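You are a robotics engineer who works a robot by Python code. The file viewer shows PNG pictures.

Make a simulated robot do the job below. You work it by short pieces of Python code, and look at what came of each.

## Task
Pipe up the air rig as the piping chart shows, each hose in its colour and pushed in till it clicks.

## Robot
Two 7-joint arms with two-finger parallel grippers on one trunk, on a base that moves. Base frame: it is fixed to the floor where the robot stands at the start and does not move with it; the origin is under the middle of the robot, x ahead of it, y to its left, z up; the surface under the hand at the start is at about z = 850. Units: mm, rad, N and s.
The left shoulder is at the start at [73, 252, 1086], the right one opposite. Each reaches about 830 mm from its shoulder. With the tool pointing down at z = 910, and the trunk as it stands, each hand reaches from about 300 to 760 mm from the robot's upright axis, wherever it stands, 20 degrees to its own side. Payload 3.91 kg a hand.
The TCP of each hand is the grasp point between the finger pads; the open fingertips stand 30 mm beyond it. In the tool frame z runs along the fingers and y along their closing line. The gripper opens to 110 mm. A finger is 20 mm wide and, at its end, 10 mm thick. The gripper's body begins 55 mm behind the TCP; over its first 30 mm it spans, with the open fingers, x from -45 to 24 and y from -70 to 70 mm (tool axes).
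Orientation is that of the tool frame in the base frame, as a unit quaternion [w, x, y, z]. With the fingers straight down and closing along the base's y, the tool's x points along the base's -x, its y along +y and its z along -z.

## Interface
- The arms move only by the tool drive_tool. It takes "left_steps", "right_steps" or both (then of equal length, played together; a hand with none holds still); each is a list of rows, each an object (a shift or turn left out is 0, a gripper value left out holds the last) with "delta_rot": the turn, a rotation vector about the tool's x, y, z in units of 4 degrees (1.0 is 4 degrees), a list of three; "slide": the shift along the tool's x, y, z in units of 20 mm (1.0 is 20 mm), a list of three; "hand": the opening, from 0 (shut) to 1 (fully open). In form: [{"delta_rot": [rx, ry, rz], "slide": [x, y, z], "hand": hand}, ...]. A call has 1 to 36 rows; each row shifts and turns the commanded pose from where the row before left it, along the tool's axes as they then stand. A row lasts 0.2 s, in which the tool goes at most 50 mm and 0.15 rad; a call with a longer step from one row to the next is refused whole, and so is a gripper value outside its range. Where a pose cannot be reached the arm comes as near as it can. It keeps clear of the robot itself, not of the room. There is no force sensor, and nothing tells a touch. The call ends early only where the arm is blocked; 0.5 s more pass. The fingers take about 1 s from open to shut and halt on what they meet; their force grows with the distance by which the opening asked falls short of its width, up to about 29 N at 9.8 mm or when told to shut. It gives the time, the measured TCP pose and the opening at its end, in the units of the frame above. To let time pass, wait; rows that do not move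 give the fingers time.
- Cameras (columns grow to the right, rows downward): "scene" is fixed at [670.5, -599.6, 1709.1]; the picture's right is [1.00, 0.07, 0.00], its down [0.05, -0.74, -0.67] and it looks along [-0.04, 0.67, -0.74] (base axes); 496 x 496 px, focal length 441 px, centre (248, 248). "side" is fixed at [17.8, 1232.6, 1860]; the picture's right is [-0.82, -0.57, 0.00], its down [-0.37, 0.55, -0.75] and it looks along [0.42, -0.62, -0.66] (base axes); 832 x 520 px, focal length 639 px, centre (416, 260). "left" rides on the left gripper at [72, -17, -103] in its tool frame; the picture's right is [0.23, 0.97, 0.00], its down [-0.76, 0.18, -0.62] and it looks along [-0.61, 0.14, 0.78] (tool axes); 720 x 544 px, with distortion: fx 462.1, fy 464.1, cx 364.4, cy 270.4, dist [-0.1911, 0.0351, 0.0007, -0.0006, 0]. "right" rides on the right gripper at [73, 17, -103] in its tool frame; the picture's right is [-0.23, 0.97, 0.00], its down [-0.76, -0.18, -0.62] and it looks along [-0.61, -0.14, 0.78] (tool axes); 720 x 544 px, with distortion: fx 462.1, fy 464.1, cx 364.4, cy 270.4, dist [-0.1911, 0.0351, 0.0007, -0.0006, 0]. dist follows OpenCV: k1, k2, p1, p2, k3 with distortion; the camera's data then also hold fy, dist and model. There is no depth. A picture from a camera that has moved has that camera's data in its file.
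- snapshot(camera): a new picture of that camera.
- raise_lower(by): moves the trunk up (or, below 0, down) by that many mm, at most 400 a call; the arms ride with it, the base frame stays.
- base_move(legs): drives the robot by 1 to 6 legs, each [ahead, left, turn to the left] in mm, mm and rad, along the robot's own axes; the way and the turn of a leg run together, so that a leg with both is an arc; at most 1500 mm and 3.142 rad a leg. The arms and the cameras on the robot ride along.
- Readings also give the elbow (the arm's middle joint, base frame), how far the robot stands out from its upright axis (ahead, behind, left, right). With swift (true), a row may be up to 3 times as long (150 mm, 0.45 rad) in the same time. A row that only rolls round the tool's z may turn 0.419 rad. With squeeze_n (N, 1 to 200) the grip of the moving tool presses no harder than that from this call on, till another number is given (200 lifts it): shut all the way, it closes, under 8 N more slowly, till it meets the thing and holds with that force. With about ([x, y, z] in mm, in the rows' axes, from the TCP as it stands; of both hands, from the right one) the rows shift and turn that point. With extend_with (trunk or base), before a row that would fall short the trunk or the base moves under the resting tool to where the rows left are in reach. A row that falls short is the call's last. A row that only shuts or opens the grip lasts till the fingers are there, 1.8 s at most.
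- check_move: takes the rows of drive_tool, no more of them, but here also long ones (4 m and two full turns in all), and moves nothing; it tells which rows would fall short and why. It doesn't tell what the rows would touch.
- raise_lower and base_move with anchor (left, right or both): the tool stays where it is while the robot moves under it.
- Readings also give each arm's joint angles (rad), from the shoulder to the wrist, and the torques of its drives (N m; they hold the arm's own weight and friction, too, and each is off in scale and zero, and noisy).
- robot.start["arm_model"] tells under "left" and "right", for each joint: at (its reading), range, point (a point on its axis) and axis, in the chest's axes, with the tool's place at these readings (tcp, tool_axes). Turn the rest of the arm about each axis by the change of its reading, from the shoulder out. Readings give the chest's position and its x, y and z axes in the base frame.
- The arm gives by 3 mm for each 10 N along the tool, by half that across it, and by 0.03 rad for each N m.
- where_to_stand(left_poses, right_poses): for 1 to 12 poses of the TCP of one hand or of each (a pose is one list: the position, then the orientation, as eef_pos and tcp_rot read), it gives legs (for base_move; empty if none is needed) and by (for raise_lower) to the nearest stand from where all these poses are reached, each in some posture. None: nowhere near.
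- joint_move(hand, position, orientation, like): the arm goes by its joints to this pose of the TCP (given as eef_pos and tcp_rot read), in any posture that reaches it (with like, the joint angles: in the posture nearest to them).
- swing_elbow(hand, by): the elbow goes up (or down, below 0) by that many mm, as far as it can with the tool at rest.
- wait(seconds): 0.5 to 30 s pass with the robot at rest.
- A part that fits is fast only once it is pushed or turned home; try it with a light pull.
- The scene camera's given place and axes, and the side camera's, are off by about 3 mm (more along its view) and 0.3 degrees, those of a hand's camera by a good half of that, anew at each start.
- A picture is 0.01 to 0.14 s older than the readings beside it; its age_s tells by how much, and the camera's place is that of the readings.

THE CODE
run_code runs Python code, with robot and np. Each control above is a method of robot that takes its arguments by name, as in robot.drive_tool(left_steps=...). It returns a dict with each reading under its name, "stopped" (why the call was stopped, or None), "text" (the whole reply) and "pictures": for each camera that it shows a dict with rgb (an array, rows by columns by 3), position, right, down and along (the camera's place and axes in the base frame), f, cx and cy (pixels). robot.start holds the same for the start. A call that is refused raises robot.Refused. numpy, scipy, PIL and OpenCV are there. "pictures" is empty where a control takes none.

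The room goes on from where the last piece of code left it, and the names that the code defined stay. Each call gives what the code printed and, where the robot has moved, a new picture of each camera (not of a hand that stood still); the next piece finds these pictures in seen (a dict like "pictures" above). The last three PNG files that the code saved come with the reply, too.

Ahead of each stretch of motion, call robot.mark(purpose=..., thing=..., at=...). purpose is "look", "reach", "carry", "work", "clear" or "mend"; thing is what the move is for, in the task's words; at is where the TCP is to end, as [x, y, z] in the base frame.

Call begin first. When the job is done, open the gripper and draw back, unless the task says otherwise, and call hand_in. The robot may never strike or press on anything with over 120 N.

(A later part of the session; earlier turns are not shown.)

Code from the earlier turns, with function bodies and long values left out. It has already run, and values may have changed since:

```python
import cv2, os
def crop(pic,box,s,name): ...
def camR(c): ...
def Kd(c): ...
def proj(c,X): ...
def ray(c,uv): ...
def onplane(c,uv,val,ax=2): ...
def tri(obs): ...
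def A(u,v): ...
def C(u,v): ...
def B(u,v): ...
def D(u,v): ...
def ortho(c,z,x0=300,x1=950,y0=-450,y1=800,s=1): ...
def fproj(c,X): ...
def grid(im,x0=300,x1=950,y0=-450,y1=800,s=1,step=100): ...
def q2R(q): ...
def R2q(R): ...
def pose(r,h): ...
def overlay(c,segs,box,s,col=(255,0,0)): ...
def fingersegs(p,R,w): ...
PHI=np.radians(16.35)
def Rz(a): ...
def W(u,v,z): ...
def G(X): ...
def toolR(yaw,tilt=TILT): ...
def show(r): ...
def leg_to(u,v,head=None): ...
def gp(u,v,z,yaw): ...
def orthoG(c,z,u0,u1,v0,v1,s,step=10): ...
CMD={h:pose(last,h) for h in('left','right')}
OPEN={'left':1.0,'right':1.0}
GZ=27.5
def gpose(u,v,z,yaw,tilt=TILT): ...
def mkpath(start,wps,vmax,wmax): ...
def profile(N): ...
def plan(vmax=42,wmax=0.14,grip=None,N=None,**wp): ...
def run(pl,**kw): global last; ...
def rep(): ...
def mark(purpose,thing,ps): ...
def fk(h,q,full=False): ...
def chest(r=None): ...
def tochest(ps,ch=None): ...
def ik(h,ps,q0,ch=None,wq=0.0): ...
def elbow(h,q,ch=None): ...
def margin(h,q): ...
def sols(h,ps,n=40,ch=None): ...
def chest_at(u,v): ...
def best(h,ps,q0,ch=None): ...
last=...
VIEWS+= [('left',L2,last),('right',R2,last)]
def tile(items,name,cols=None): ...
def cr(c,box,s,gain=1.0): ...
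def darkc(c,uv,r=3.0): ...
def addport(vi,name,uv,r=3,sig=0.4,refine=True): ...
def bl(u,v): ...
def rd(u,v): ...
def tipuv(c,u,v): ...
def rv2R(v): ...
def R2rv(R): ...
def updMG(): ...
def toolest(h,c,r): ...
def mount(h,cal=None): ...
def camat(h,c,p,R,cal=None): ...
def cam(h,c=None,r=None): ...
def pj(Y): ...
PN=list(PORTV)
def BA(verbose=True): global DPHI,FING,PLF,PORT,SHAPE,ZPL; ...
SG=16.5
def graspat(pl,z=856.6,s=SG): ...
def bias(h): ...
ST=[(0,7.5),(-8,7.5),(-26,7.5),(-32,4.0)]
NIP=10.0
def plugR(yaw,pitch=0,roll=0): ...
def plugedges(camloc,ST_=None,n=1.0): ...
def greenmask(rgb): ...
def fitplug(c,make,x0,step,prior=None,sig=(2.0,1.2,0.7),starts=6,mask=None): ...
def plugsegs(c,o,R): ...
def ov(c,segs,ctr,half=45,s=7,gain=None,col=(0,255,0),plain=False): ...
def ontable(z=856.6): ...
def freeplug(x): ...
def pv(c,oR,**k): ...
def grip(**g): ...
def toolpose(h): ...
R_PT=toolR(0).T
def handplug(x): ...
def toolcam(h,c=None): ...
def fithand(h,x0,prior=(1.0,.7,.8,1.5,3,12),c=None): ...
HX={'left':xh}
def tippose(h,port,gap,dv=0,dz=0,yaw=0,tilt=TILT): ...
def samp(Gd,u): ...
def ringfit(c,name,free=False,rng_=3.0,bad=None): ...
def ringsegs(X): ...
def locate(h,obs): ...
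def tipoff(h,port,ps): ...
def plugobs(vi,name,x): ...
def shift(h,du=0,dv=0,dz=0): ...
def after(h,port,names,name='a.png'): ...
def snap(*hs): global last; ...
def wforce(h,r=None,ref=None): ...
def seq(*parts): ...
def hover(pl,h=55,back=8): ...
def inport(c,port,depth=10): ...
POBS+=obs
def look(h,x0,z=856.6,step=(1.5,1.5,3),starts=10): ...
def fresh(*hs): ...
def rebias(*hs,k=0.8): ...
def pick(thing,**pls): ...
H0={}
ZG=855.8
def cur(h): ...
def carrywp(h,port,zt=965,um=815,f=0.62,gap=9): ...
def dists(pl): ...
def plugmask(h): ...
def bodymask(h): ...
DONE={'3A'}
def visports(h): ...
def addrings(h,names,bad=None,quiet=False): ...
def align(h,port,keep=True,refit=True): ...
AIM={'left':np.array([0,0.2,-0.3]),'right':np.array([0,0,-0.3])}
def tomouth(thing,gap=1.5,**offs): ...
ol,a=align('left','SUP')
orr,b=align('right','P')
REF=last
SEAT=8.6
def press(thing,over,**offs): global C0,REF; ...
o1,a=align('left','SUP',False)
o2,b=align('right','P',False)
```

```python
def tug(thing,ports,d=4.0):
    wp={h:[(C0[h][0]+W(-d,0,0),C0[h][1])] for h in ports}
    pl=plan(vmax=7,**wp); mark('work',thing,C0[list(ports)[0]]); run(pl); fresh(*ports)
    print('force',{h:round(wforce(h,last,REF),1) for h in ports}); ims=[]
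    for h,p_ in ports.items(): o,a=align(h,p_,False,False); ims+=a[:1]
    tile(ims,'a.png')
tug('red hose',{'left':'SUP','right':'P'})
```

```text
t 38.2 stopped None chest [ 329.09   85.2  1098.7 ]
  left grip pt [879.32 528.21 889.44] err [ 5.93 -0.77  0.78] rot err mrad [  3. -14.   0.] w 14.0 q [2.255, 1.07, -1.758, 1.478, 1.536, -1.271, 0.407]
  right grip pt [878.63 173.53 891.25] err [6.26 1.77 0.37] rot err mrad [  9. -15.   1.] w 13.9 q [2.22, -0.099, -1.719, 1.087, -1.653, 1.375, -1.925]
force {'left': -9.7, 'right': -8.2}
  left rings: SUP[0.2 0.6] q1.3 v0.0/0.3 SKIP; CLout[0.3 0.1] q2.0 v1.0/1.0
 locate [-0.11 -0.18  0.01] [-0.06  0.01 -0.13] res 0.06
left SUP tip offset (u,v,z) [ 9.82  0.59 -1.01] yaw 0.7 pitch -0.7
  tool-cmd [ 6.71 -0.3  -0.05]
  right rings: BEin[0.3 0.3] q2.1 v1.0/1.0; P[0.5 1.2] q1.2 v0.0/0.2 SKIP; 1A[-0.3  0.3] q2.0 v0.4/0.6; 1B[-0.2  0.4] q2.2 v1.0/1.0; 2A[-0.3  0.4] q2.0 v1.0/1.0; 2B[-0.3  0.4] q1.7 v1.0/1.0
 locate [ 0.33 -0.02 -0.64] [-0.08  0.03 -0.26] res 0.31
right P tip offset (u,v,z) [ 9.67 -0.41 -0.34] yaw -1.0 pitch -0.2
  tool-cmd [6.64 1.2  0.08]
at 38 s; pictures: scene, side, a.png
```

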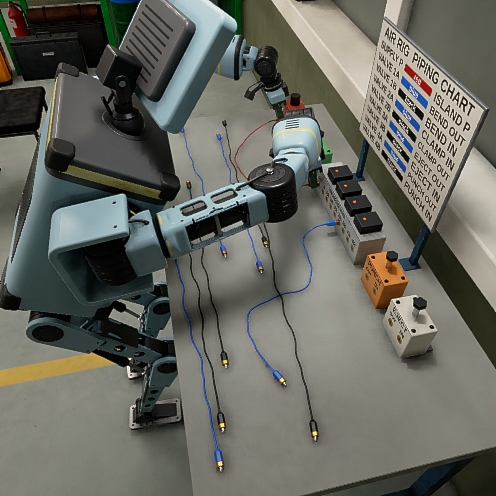

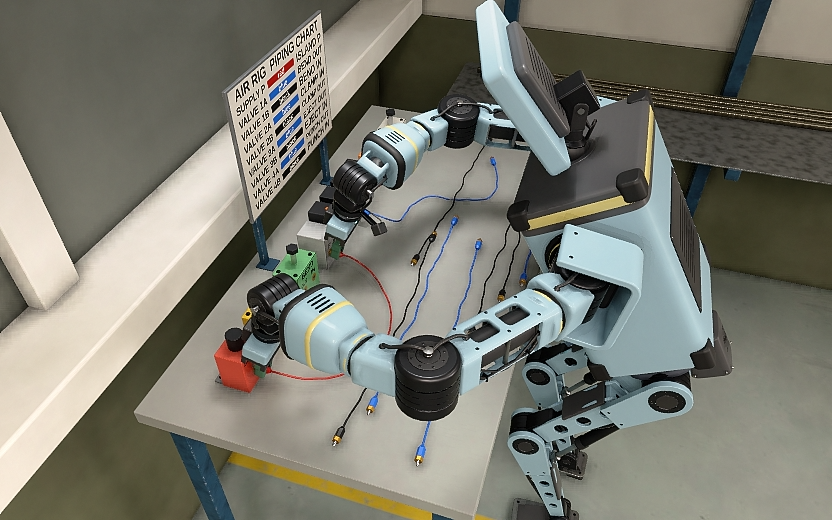

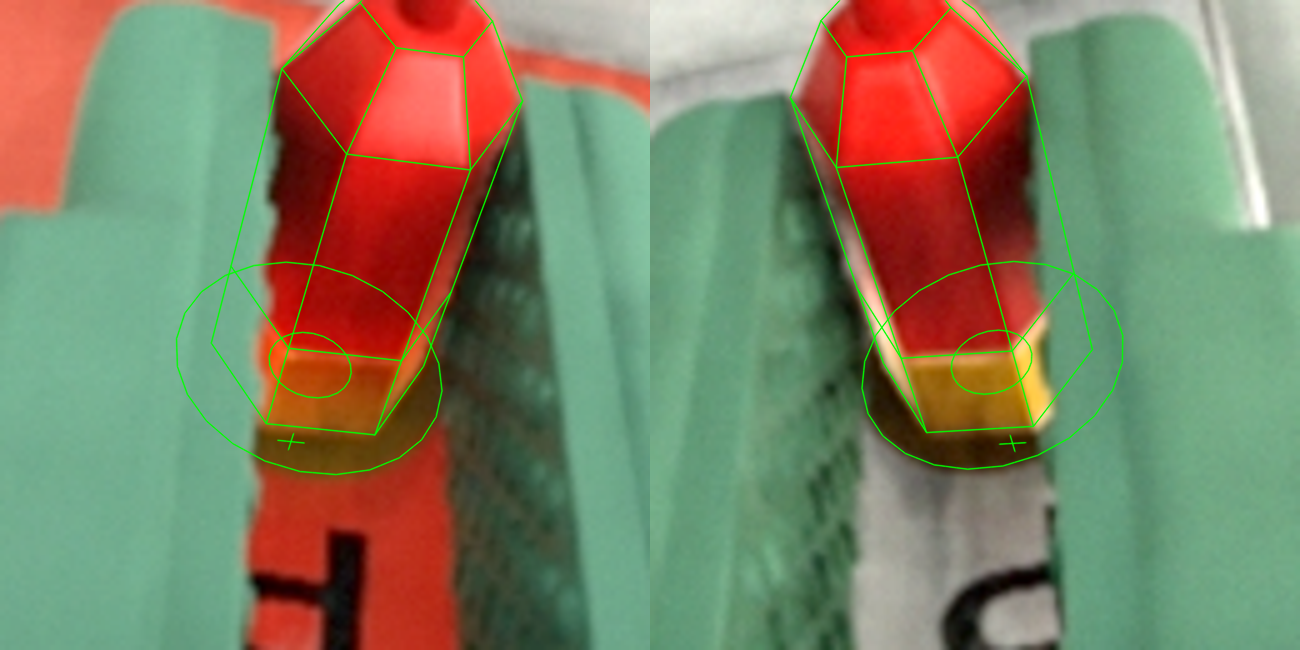

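```python
def at0(h,du,dv=0,dz=0): return C0[h][0]+W(du,dv,dz),C0[h][1]
hs=('left','right')
mark('work','red hose',C0['right'])
run(seq(dict(vmax=6,**{h:[at0(h,10)] for h in hs}),dict(vmax=6,**{h:[at0(h,10)] for h in hs}),dict(vmax=8,**{h:[at0(h,1.5)] for h in hs})))
print('force',{h:round(wforce(h,last,REF),1) for h in hs})
mark('clear','red hose',at0('right',-12,0,35))
run(seq(('grip',{h:22 for h in hs}),dict(vmax=25,**{h:[at0(h,-12,0,35)] for h in hs})))
DONE|={'SUP','P'}
def inport(c,port,depth=9.5,roll=0):
    mk=lambda x:(W(*(PORT[port]+[x[0]-NIP,x[1],x[2]])),plugR(np.degrees(PHI)+x[3],x[4],x[5]))
    x,s=fitplug(c,mk,[depth,0,0,0,0,roll],[.7,.4,.4,1,1,3],prior=np.array([4,.5,.25,2,1.5,20])); print(port,'depth,v,z,yaw,pitch,roll',x,round(s,2)); o=mk(x)
    return ov(c,plugsegs(c,*o)+ringsegs(PORT[port]),o[0]-8*o[1][:,0],half=50,s=6),ov(c,[],o[0]-8*o[1][:,0],half=50,s=6)
def verify(h,ports):
    obs=addrings(h,visports(h),bodymask(h)); ps=locate(h,obs) if obs else toolpose(h); c=camat(h,seen[h],*ps); ims=[]
    for p_ in ports: ims+=list(inport(c,p_))
    return ims
fresh(*hs); tile(verify('left',['SUP'])+verify('right',['P','3A']),'a.png',2)
```

```text
t 40.0 stopped None chest [ 328.1    84.66 1099.6 ]
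  left grip pt [881.46 529.9  888.96] err [2.87 0.81 0.38] rot err mrad [ 6. -3.  5.] w 14.0 q [2.246, 1.054, -1.749, 1.456, 1.539, -1.285, 0.401]
  right grip pt [878.81 173.58 891.57] err [1.23 1.95 0.77] rot err mrad [ 4. -4.  1.] w 13.9 q [2.215, -0.11, -1.716, 1.056, -1.642, 1.384, -1.946]
force {'left': -0.1, 'right': -0.4}
t 41.3 stopped None chest [ 328.82   84.97 1095.8 ]
  left grip pt [867.49 528.48 924.86] err [ 2.4  -0.62  1.28] rot err mrad [ 6. -3.  5.] w 22.1 q [2.346, 1.087, -1.763, 1.511, 1.569, -1.358, 0.419]
  right grip pt [865.63 171.65 925.77] err [ 1.53  0.3  -0.03] rot err mrad [-6. -5. -1.] w 22.0 q [2.297, -0.091, -1.702, 1.119, -1.587, 1.431, -1.916]
  left rings: CLout[1.2 0.8] q1.9 v1.0/1.0; CLin[1.4 0.8] q1.9 v1.0/1.0
 locate [-0.54 -0.78 -0.13] [-0.32  0.26 -0.75] res 0.25
SUP depth,v,z,yaw,pitch,roll [ 9.99  0.18 -0.04 -0.02 -0.75 -6.36] 1.37
  right rings: BEout[0.3 0.9] q2.0 v1.0/1.0; BEin[0.4 0.9] q2.0 v1.0/1.0; 1A[0.8 1.1] q1.8 v0.0/0.4 SKIP; 1B[0.7 1. ] q2.0 v1.0/1.0; 2A[0.8 1. ] q1.9 v1.0/1.0; 2B[0.8 1. ] q1.8 v1.0/1.0; 3B[0.9 1. ] q1.5 v1.0/1.0
 locate [-0.24 -0.52 -0.67] [ 0.09  0.4  -0.13] res 0.15
P depth,v,z,yaw,pitch,roll [ 9.76  0.03 -0.06 -0.65 -0.65 10.36] 1.4
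3A depth,v,z,yaw,pitch,roll [ 8.01 -0.14  0.01  0.17 -0.8  -4.28] 1.53
at 41 s; pictures: scene, right, left, side, a.png
```

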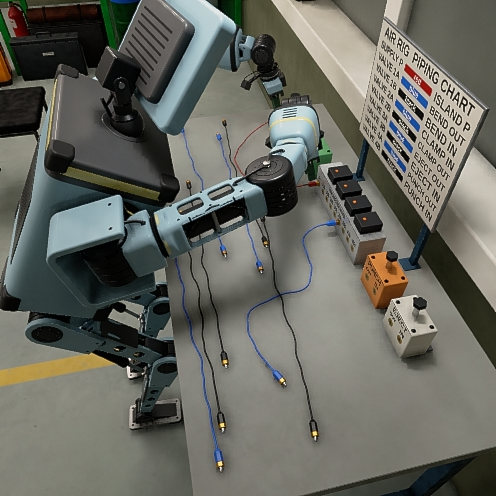

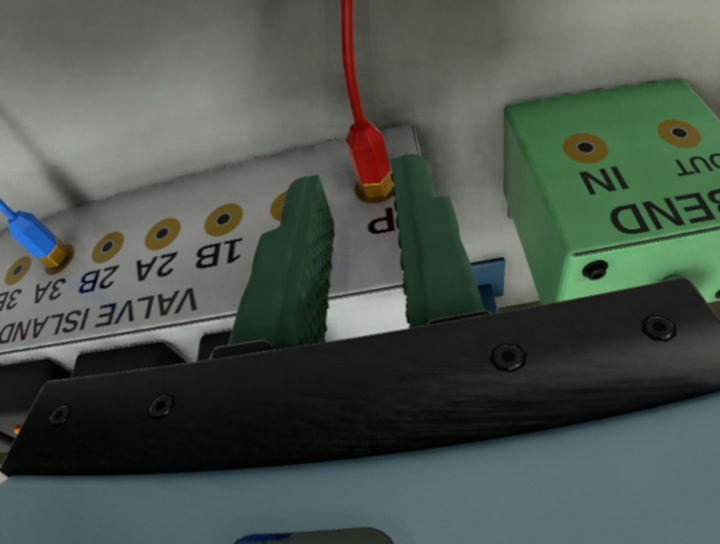

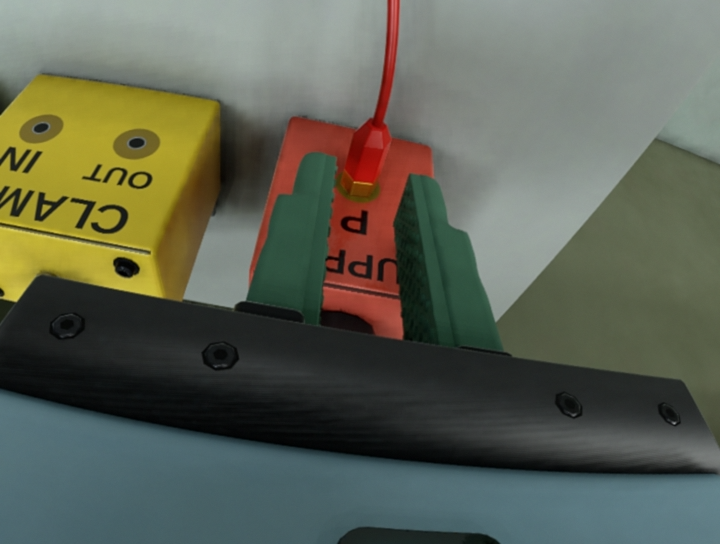

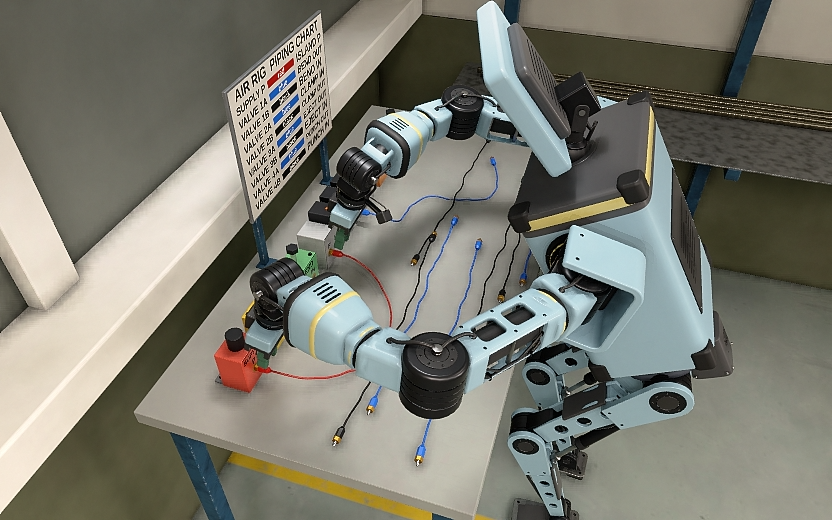

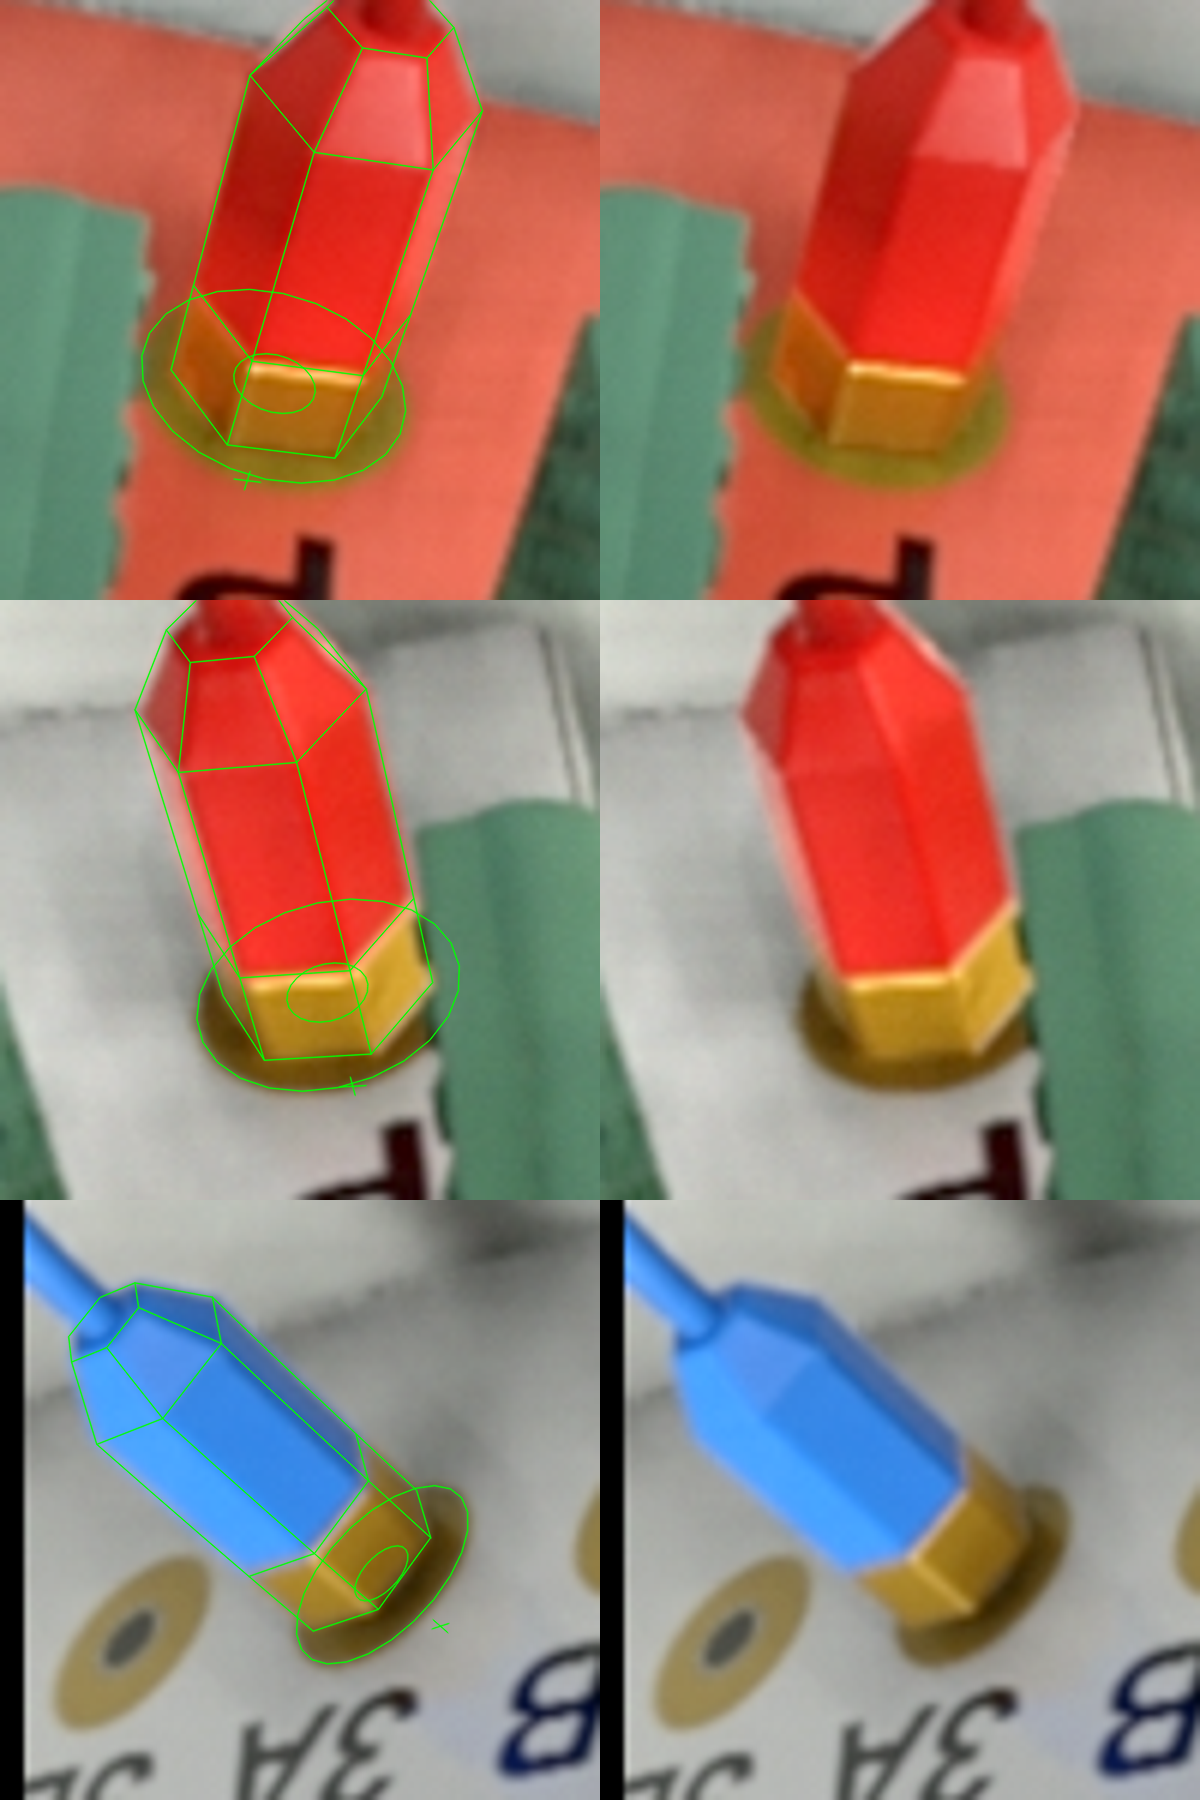

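```python
t=gpose(PORT['3A'][0]-2-16.5-1.2,PORT['3A'][1],PORT['3A'][2]-0.3,0)
pl=plan(right=[gpose(862,40,927,0),gpose(872,PORT['3A'][1],912,0),t],grip={'right':30},vmax=35)
print(robot.check_move(**pl[0])['text'])
mark('mend','blue hose',t); run(pl); fresh('right')
obs=addrings('right',visports('right'),bodymask('right')); ps=locate('right',obs); print('grip pt',G(ps[0]+ps[1]@[0,0,GZ]),'port',PORT['3A'])
tile(inport(camat('right',seen['right'],*ps),'3A',8),'a.png')
```

```text
every row is in reach
t 43.4 stopped None chest [ 327.33   84.89 1096.4 ]
  left grip pt [867.46 528.38 925.16] err [ 2.38 -0.71  1.58] rot err mrad [ 6. -3.  5.] w 22.1 q [2.344, 1.086, -1.765, 1.511, 1.569, -1.356, 0.417]
  right grip pt [876.61   7.46 889.22] err [0.53 0.83 0.19] rot err mrad [1. 2. 2.] w 29.9 q [2.276, 0.374, -1.775, 1.527, -1.648, 1.333, -1.962]
  right rings: 1B[ 0.2 -0.1] q2.0 v1.0/1.0; 2A[ 0.2 -0.1] q2.0 v1.0/1.0; 2B[0. 0.] q1.9 v0.0/0.4 SKIP; 3B[4.1 6. ] q0.5 v0.0/0.1 SKIP; 4A[-0.  -0.2] q2.1 v1.0/1.0; 4B[-0.1 -0.2] q2.2 v1.0/1.0
 locate [ 0.19 -0.11 -0.02] [-0.11 -0.08  0.17] res 0.12
grip pt [877.26   6.33 889.17] port [895.84   6.59 889.35]
3A depth,v,z,yaw,pitch,roll [ 8.13 -0.07 -0.    0.25 -0.08 -0.29] 1.46
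at 43 s; pictures: scene, right, side, a.png
```

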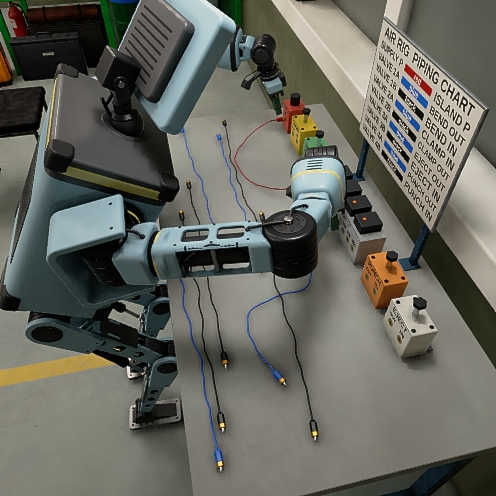

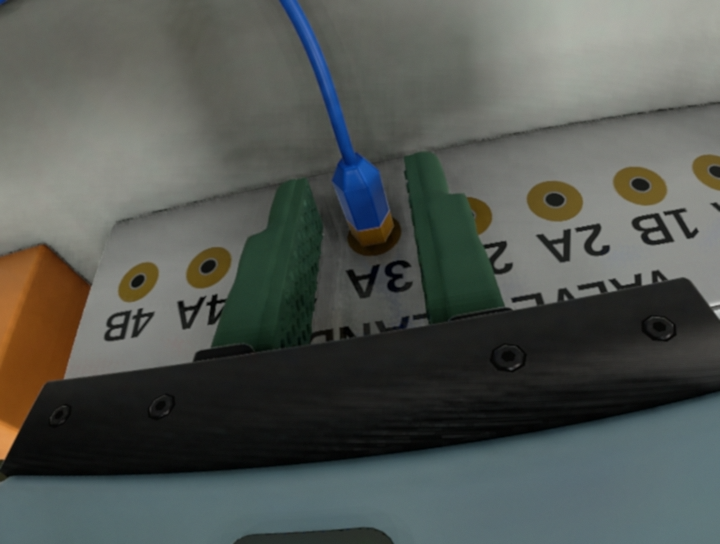

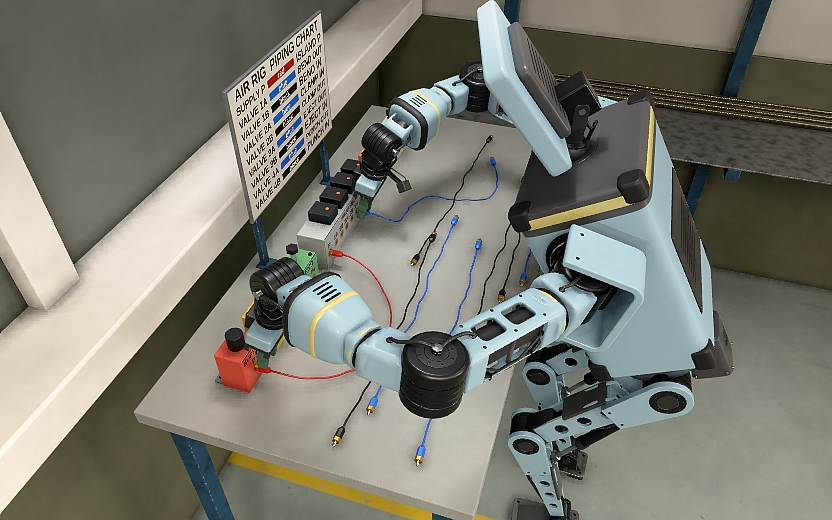

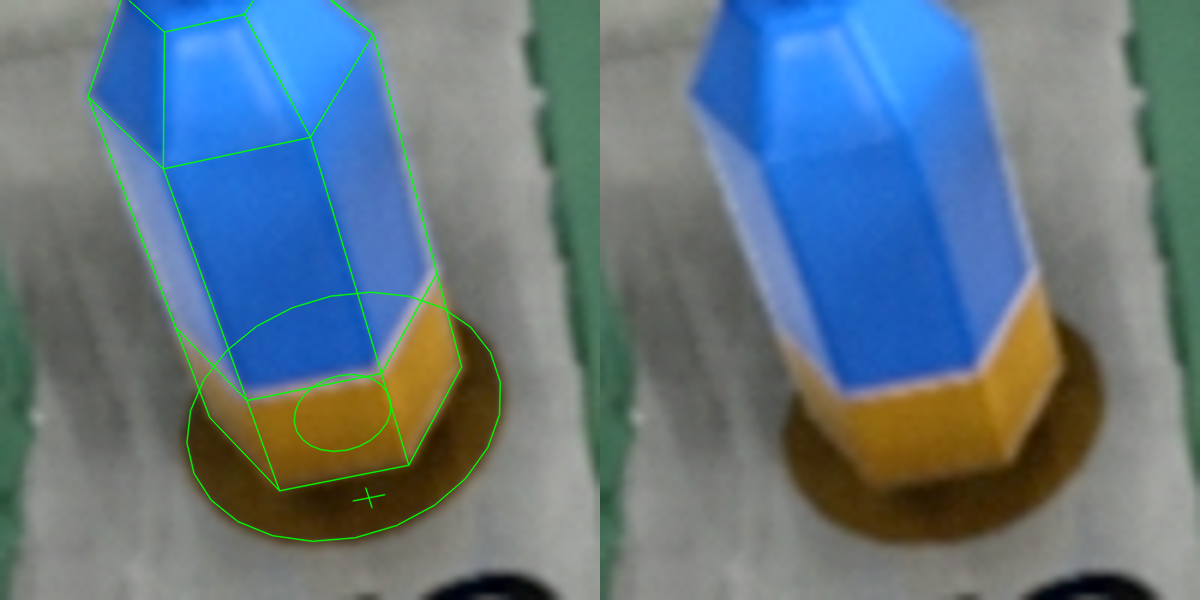

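```python
SEAT=9.9
mark('mend','blue hose',shift('right',1.8)); REF=last; C0={'right':shift('right',1.8,0.2,0)}
run(seq(('grip',{'right':0}),dict(right=[at0('right',8.5)],vmax=4))); fresh('right'); print(wforce('right',last,REF))
H0['right']=np.array([16.7,0,0.2,0,0,0]); HX['right']=H0['right'].copy()
o,a=align('right','3A',False); tile(a,'b.png')
if o[0]>9.2: tug('blue hose',{'right':'3A'},3.5)
```

```text
t 44.8 stopped None chest [ 323.71   85.32 1096.4 ]
  left grip pt [864.91 527.08 926.35] err [-0.17 -1.94  2.78] rot err mrad [ 5. -2.  1.] w 22.1 q [2.344, 1.086, -1.765, 1.511, 1.569, -1.356, 0.417]
  right grip pt [879.64   7.11 889.3 ] err [-6.28  0.44  0.39] rot err mrad [-5. 20.  1.] w 14.0 q [2.269, 0.356, -1.772, 1.484, -1.628, 1.346, -1.991]
16.49385318819853
right in hand [16.89 -0.2   0.04 -0.39 -0.5   1.2 ] at grasp [16.7  0.   0.2  0.   0.   0. ] 1.11
  right rings: 1B[-0.3  0.9] q2.1 v1.0/1.0; 2A[-0.2  0.8] q2.1 v1.0/1.0; 2B[-0.1  0.8] q2.4 v1.0/0.8; 3B[-0.2  0.8] q1.8 v0.0/0.3 SKIP; 4A[-0.1  0.6] q2.2 v1.0/1.0; 4B[-0.   0.5] q2.2 v1.0/1.0
 locate [-0.19  0.12 -0.52] [-0.91 -0.11  0.83] res 0.16
right 3A tip offset (u,v,z) [10.28 -0.24 -0.46] yaw -0.3 pitch -1.6
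  tool-cmd [-6.69 -0.09  0.54]
t 45.8 stopped None chest [ 329.14   85.71 1098.3 ]
  left grip pt [867.36 527.68 924.86] err [ 2.28 -1.41  1.28] rot err mrad [ 6. -3.  5.] w 22.1 q [2.344, 1.086, -1.765, 1.511, 1.569, -1.356, 0.417]
  right grip pt [879.01   6.5  889.06] err [ 4.48 -0.24 -0.01] rot err mrad [-1. -4. -2.] w 14.0 q [2.274, 0.374, -1.773, 1.529, -1.658, 1.333, -1.953]
force {'right': -4.5}
  right rings: 1B[-0.7  0.3] q2.1 v1.0/1.0; 2A[-0.6  0.3] q2.0 v1.0/1.0; 2B[-0.5  0.3] q2.4 v1.0/0.8; 3B[-0.4  0.5] q1.8 v0.0/0.3 SKIP; 4A[-0.3  0.3] q2.2 v1.0/1.0; 4B[-0.3  0.3] q2.2 v1.0/1.0
 locate [-0.25  0.44 -0.08] [0.27 0.16 0.58] res 0.18
right 3A tip offset (u,v,z) [10.3  -0.25 -0.36] yaw -0.5 pitch -0.2
  tool-cmd [ 4.68 -0.08 -0.18]
at 46 s; pictures: scene, right, side, b.png, a.png
```

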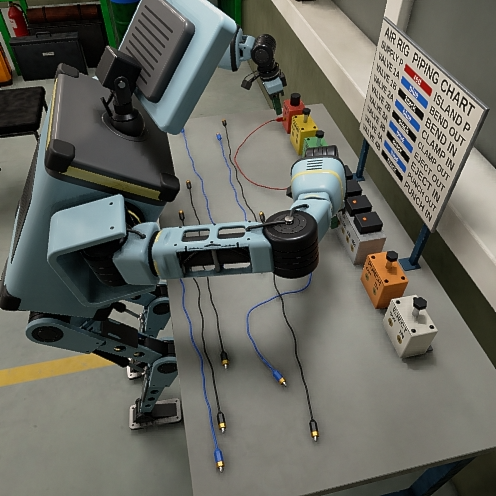

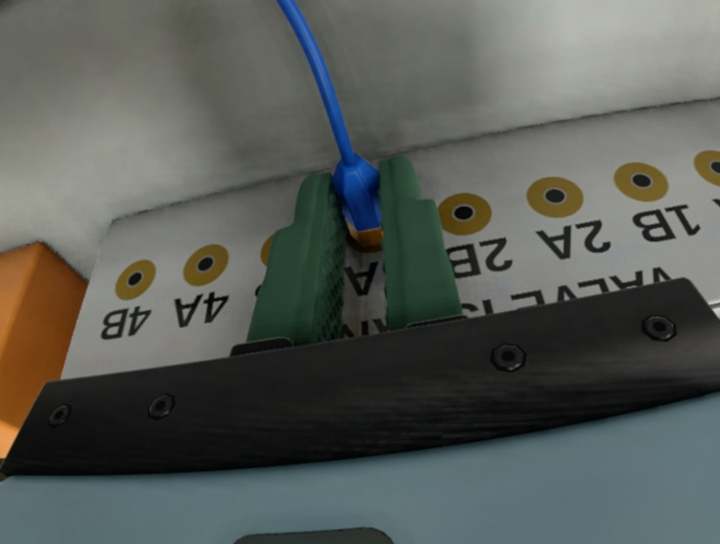

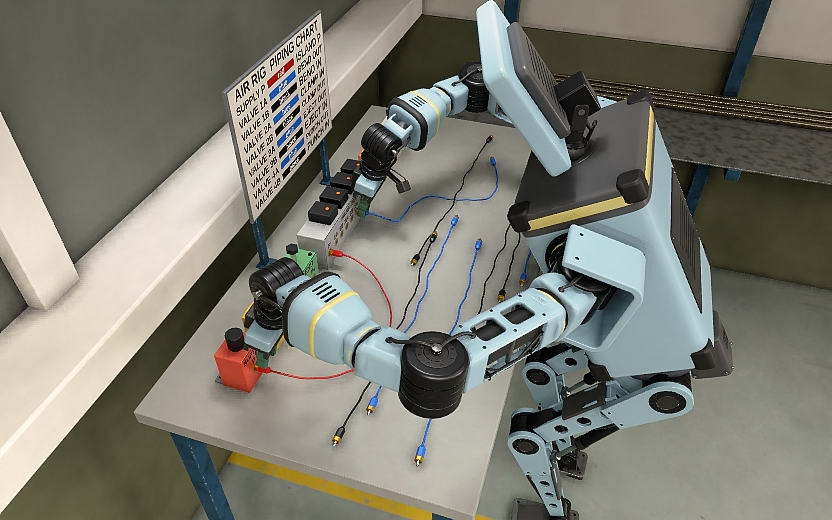

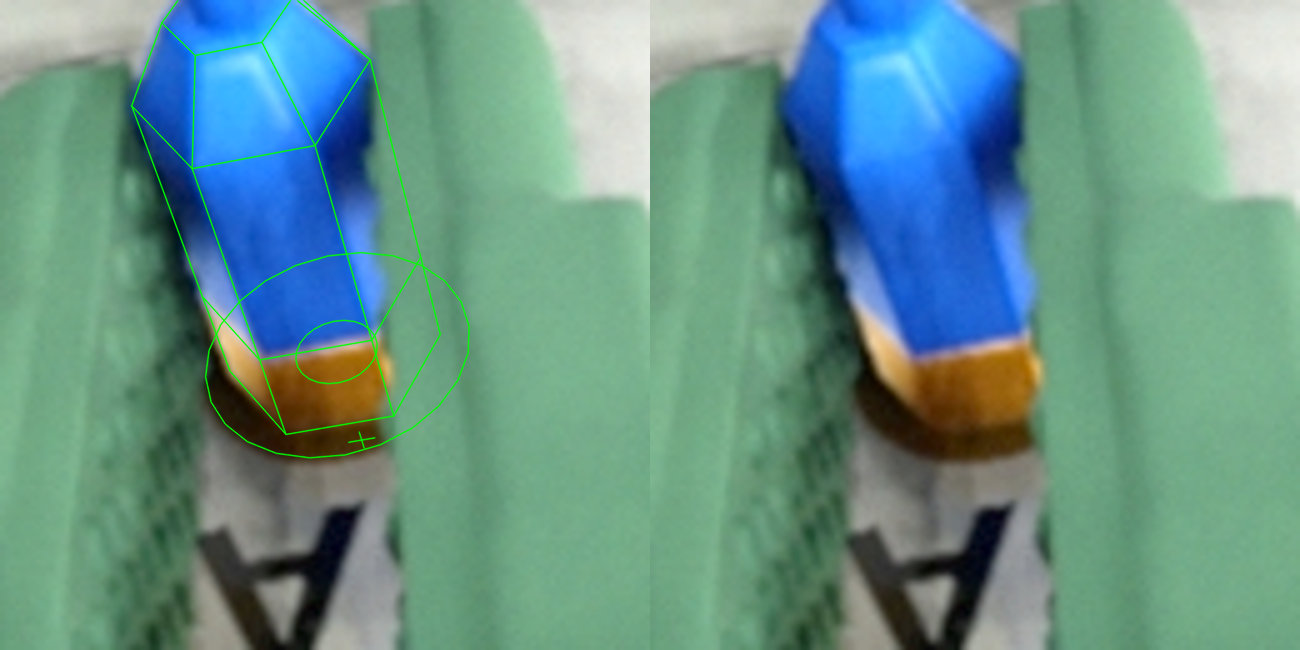

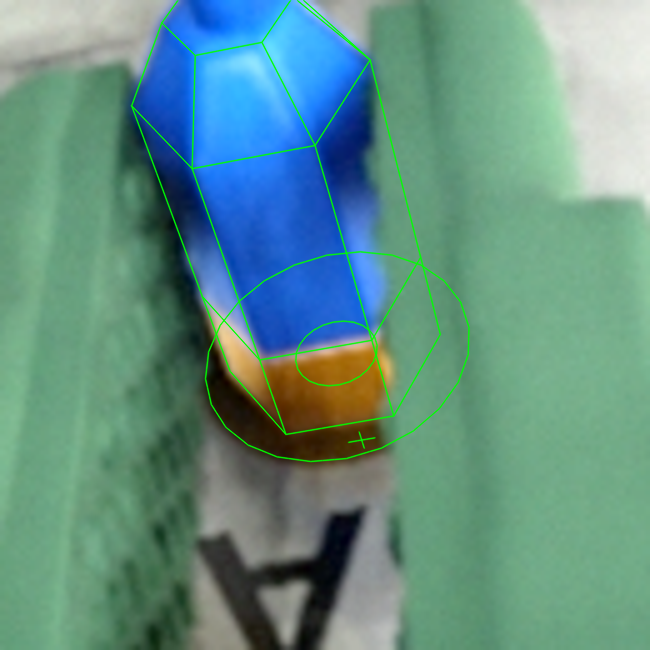

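```python
def leave(h,t,zt=935):
    a=cur(h); b=G(t[0]+t[1]@[0,0,GZ]); d=G(t[1]@R_PT[:,0]); yaw=np.degrees(np.arctan2(d[1],d[0])); wp=[]
    if a[2]<910: wp.append(gpose(a[0]-9,a[1],a[2]+30,a[3]))
    wp+=[gpose(min(815,a[0]+(b[0]-a[0])*.45),a[1]+(b[1]-a[1])*.3,zt,yaw*.3),t]
    return wp
def release_to(thing,nxt,held,openw=22,**ts):
    if held:
        mark('clear',thing,shift(held[0],-9,0,30)); run(seq(('grip',{h:openw for h in held})))
    wps={h:leave(h,t) for h,t in ts.items()}
    pl=plan(grip={h:32 for h in ts},**wps)
    for h in ts:   # keep the fingers narrow till they are above the plugs
        rows=pl[0][h+'_steps']; n=len(rows)
        for i,r in enumerate(rows): r['hand']=float(OPEN[h]+(32/110-OPEN[h])*np.clip((i-3)/max(1,n*.7-3),0,1))
    ck=robot.check_move(**pl[0])['text']; print(ck)
    if 'every row' not in ck: return False
    mark('reach',nxt,list(ts.values())[0]); run(pl); fresh(*ts); return True
bl_,br_=(723.8,110.5,82),(667,-502,-96)
if release_to('blue hose','black hose',['right'],left=hover(bl_),right=hover(br_)):
    xl,a=look('left',bl_); xr,b=look('right',br_); tile([a,b],'a.png')
```

```text
t 46.8 stopped None chest [ 327.97   83.87 1097.8 ]
  left grip pt [867.81 526.72 924.06] err [ 2.72 -2.38  0.48] rot err mrad [ 6. -3.  5.] w 22.1 q [2.344, 1.086, -1.765, 1.511, 1.569, -1.356, 0.417]
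  right grip pt [875.6    6.1  891.18] err [ 1.01 -0.68  2.09] rot err mrad [ 0. -6. -2.] w 21.6 q [2.278, 0.379, -1.773, 1.541, -1.658, 1.335, -1.946]
every row is in reach
t 50.4 stopped None chest [ 327.76   84.55 1098.6 ]
  left grip pt [721.47  86.8  909.74] err [ 0.98  0.54 -1.86] rot err mrad [ 1. -4. -1.] w 31.5 q [2.337, 0.066, -1.73, 1.634, 1.745, -1.676, 2.953]
  right grip pt [ 667.48 -477.96  912.75] err [-2.22 -0.25  1.14] rot err mrad [-3. -6. -3.] w 31.6 q [2.445, 1.585, -1.803, 1.929, -1.78, 1.782, -1.148]
left plug [711.68 116.61  89.03] 1.14
right plug [ 664.06 -502.24  -97.95] 1.17
at 50 s; pictures: scene, right, left, side, a.png
```

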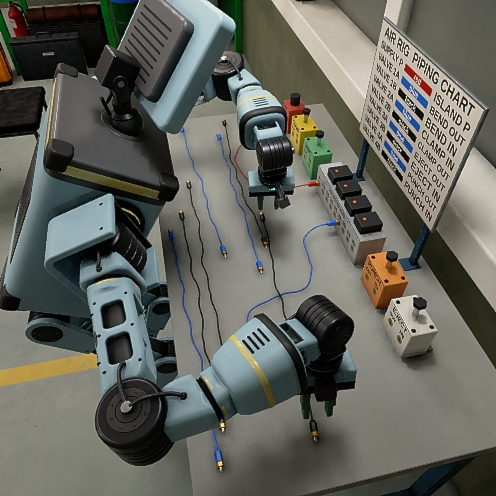

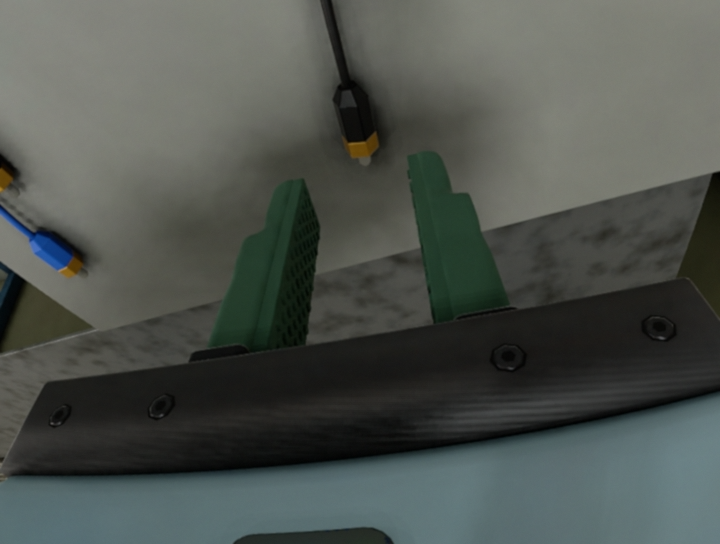

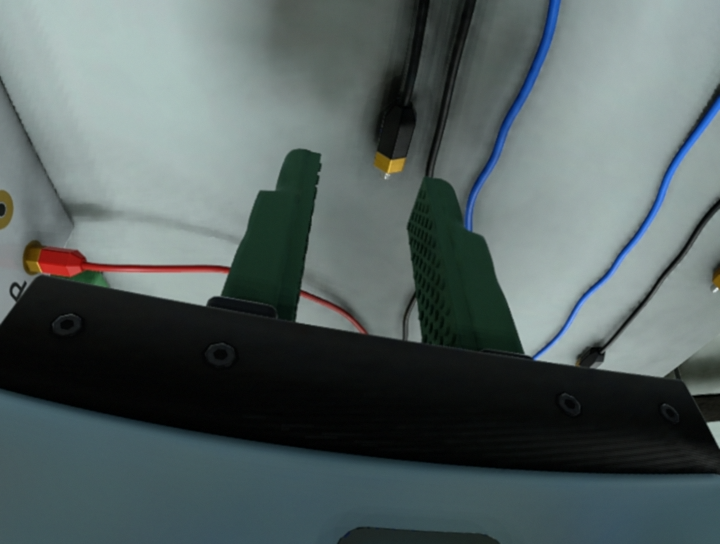

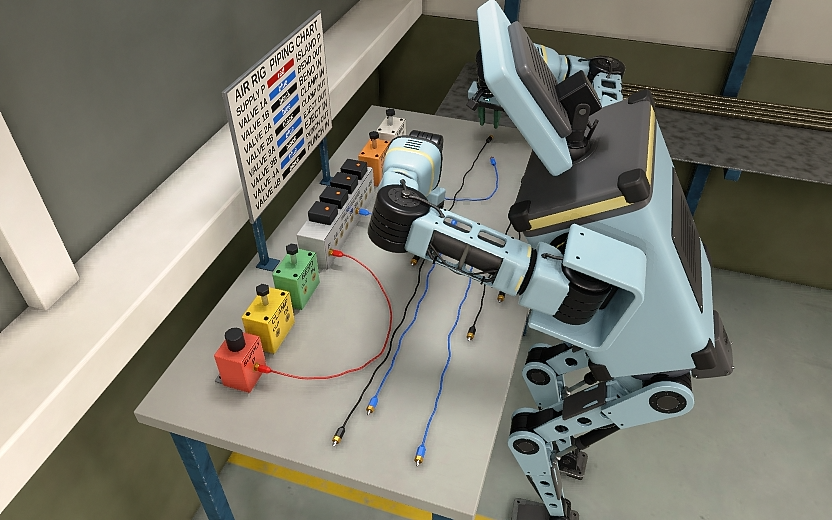

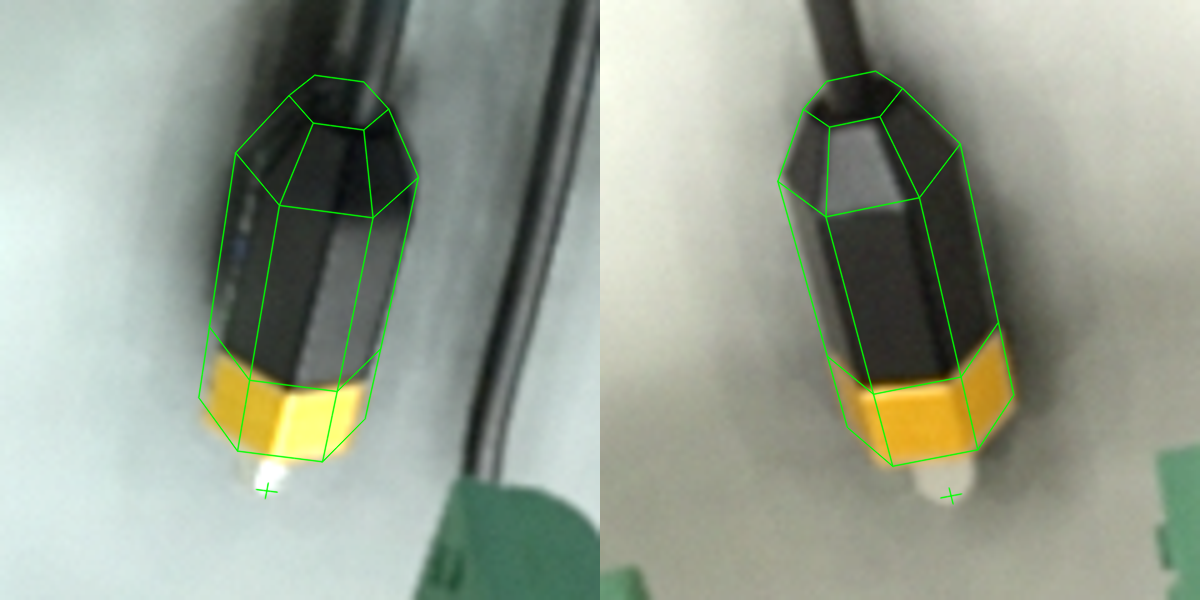

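```python
ZP=857.0
def ontable(z=None):
    z=z or ZP
    return lambda x:(W(x[0],x[1],z),plugR(x[2]+np.degrees(PHI),0,x[3] if len(x)>3 else 0))
def look(h,x0,z=None,step=(1.5,1.5,3),starts=8):
    c=cam(h); x,s=fitplug(c,ontable(z),x0[:3],step,starts=starts,sig=(3,2)); bs=None
    for ro in(-20,0,20):
        y,s=fitplug(c,ontable(z),np.r_[x,ro],(.5,.5,1,4),starts=2,sig=(1.3,.7))
        if bs is None or s>bs[1]: bs=(y,s)
    x,s=bs; x[3]=(x[3]+30)%60-30; print(h,'plug',x,round(s,2)); return x,pv(c,ontable(z)(x),half=60,s=5)
def graspat(pl,z=856.6,s=SG,side=0):
    u,v,y=pl[:3]; a=np.radians(y); return gpose(u-s*np.cos(a)+side,v-s*np.sin(a),z,y)
xl,a=look('left',xl); xr,b=look('right',xr); tile([a,b],'a.png')
tile([orthoG(cam('left'),852,670,750,50,150,10)],'b.png')
```

```text
left plug [712.   116.34  85.96 -27.58] 1.4
right plug [ 664.24 -501.88  -97.85   13.04] 1.33
at 50 s; pictures: a.png, b.png
```

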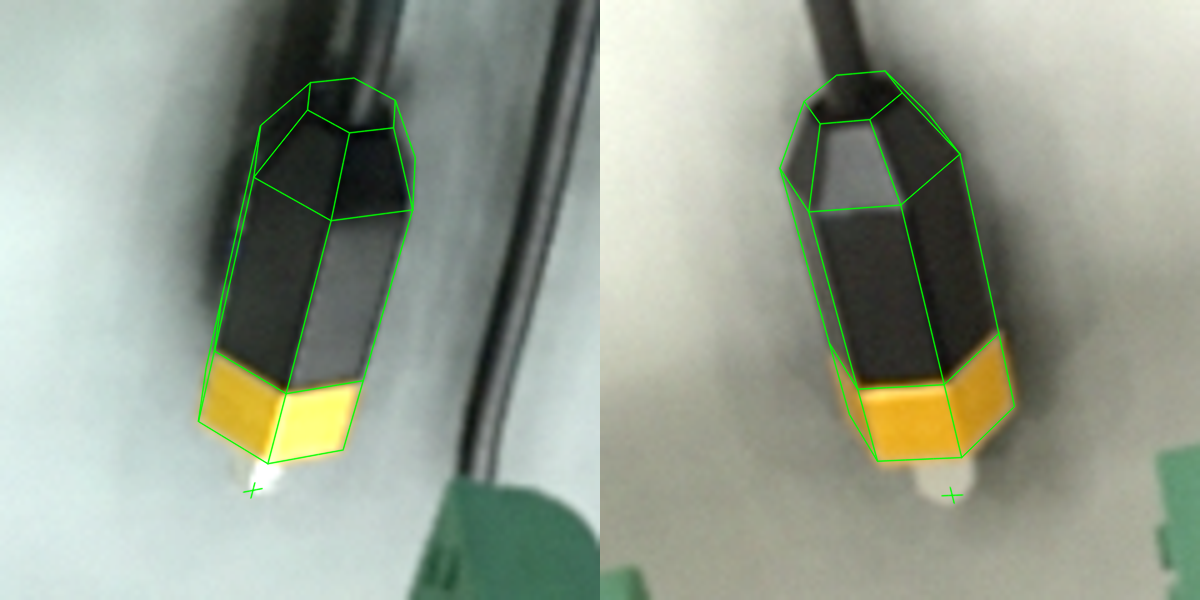

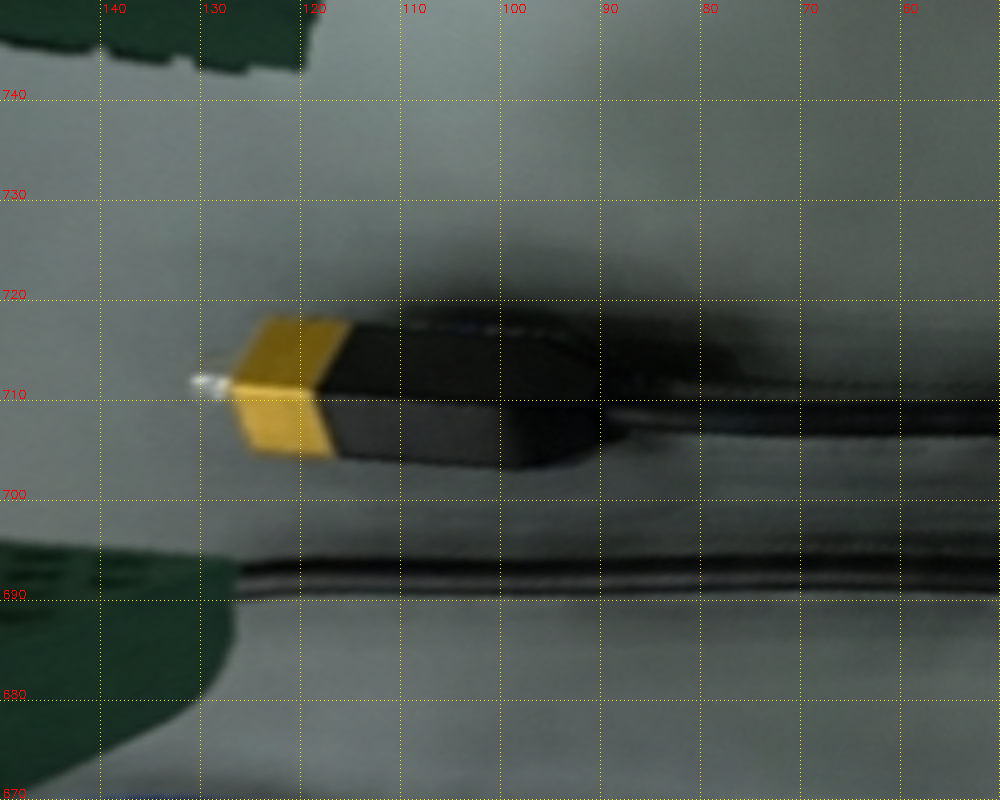

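```python
def pick(thing,side={},openw={},**pls):
    wp={}
    for h,x in pls.items():
        t=graspat(x,ZG,side=side.get(h,0)); m=graspat(x,ZG+7)
        wp[h]=[(m[0]+[0,0,14],m[1]),m,t]
    pl=seq(dict(vmax=22,grip=openw or None,**wp),dict(**{h:[w[-1]] for h,w in wp.items()}),('grip',{h:0 for h in pls}))
    ck=robot.check_move(**pl[0])['text']; print(ck)
    if 'every row' not in ck: return False
    mark('reach',thing,pl[1][list(pls)[0]]); run(pl); fresh(*pls); ims=[]
    for h,x in pls.items():
        p,R=toolpose(h); o,Rp=ontable()(x); x0=np.r_[R_PT.T@(R.T@(o-p)-[0,0,GZ]),0,0,0]; print(h,'expected in hand',x0); x0[1]=0.3 if h=='left' else -0.1
        bs=max((fithand(h,np.r_[x0[:5],ro],prior=(1.5,.6,.6,1.5,2,15)) for ro in(-20,0,20)),key=lambda q:q[1])
        xh,s,tc=bs; print(h,'in hand',xh,round(s,2)); HX[h]=xh; H0[h]=xh.copy(); ims.append(pv(tc,handplug(xh),half=55,s=5))
    tile(ims,'a.png'); return True
xl2=xl.copy(); xl2[2]=82; xl2[0]+=1.1
pick('black hose',side={'left':4},openw={'left':23},left=xl2,right=xr)
```

```text
every row is in reach
t 52.1 stopped None chest [ 327.12   84.53 1098.4 ]
  left grip pt [714.64  98.68 856.15] err [ 0.03 -1.4   0.34] rot err mrad [ 3.  8. -2.] w 13.9 q [2.251, 0.093, -1.791, 1.686, 1.662, -1.613, 2.983]
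  right grip pt [ 667.26 -484.43  857.06] err [0.7  1.19 1.24] rot err mrad [-3. -3.  1.] w 14.2 q [2.332, 1.592, -1.861, 1.913, -1.833, 1.63, -1.101]
left expected in hand [16.99  4.91 -0.08  0.    0.    0.  ]
left in hand [ 17.03  -0.33  -0.41   0.39  -0.6  -17.54] 1.07
right expected in hand [17.98  0.2  -0.16  0.    0.    0.  ]
right in hand [17.7  -0.26 -0.4  -0.03 -1.24  4.52] 0.83
at 53 s; pictures: scene, right, left, side, a.png
```

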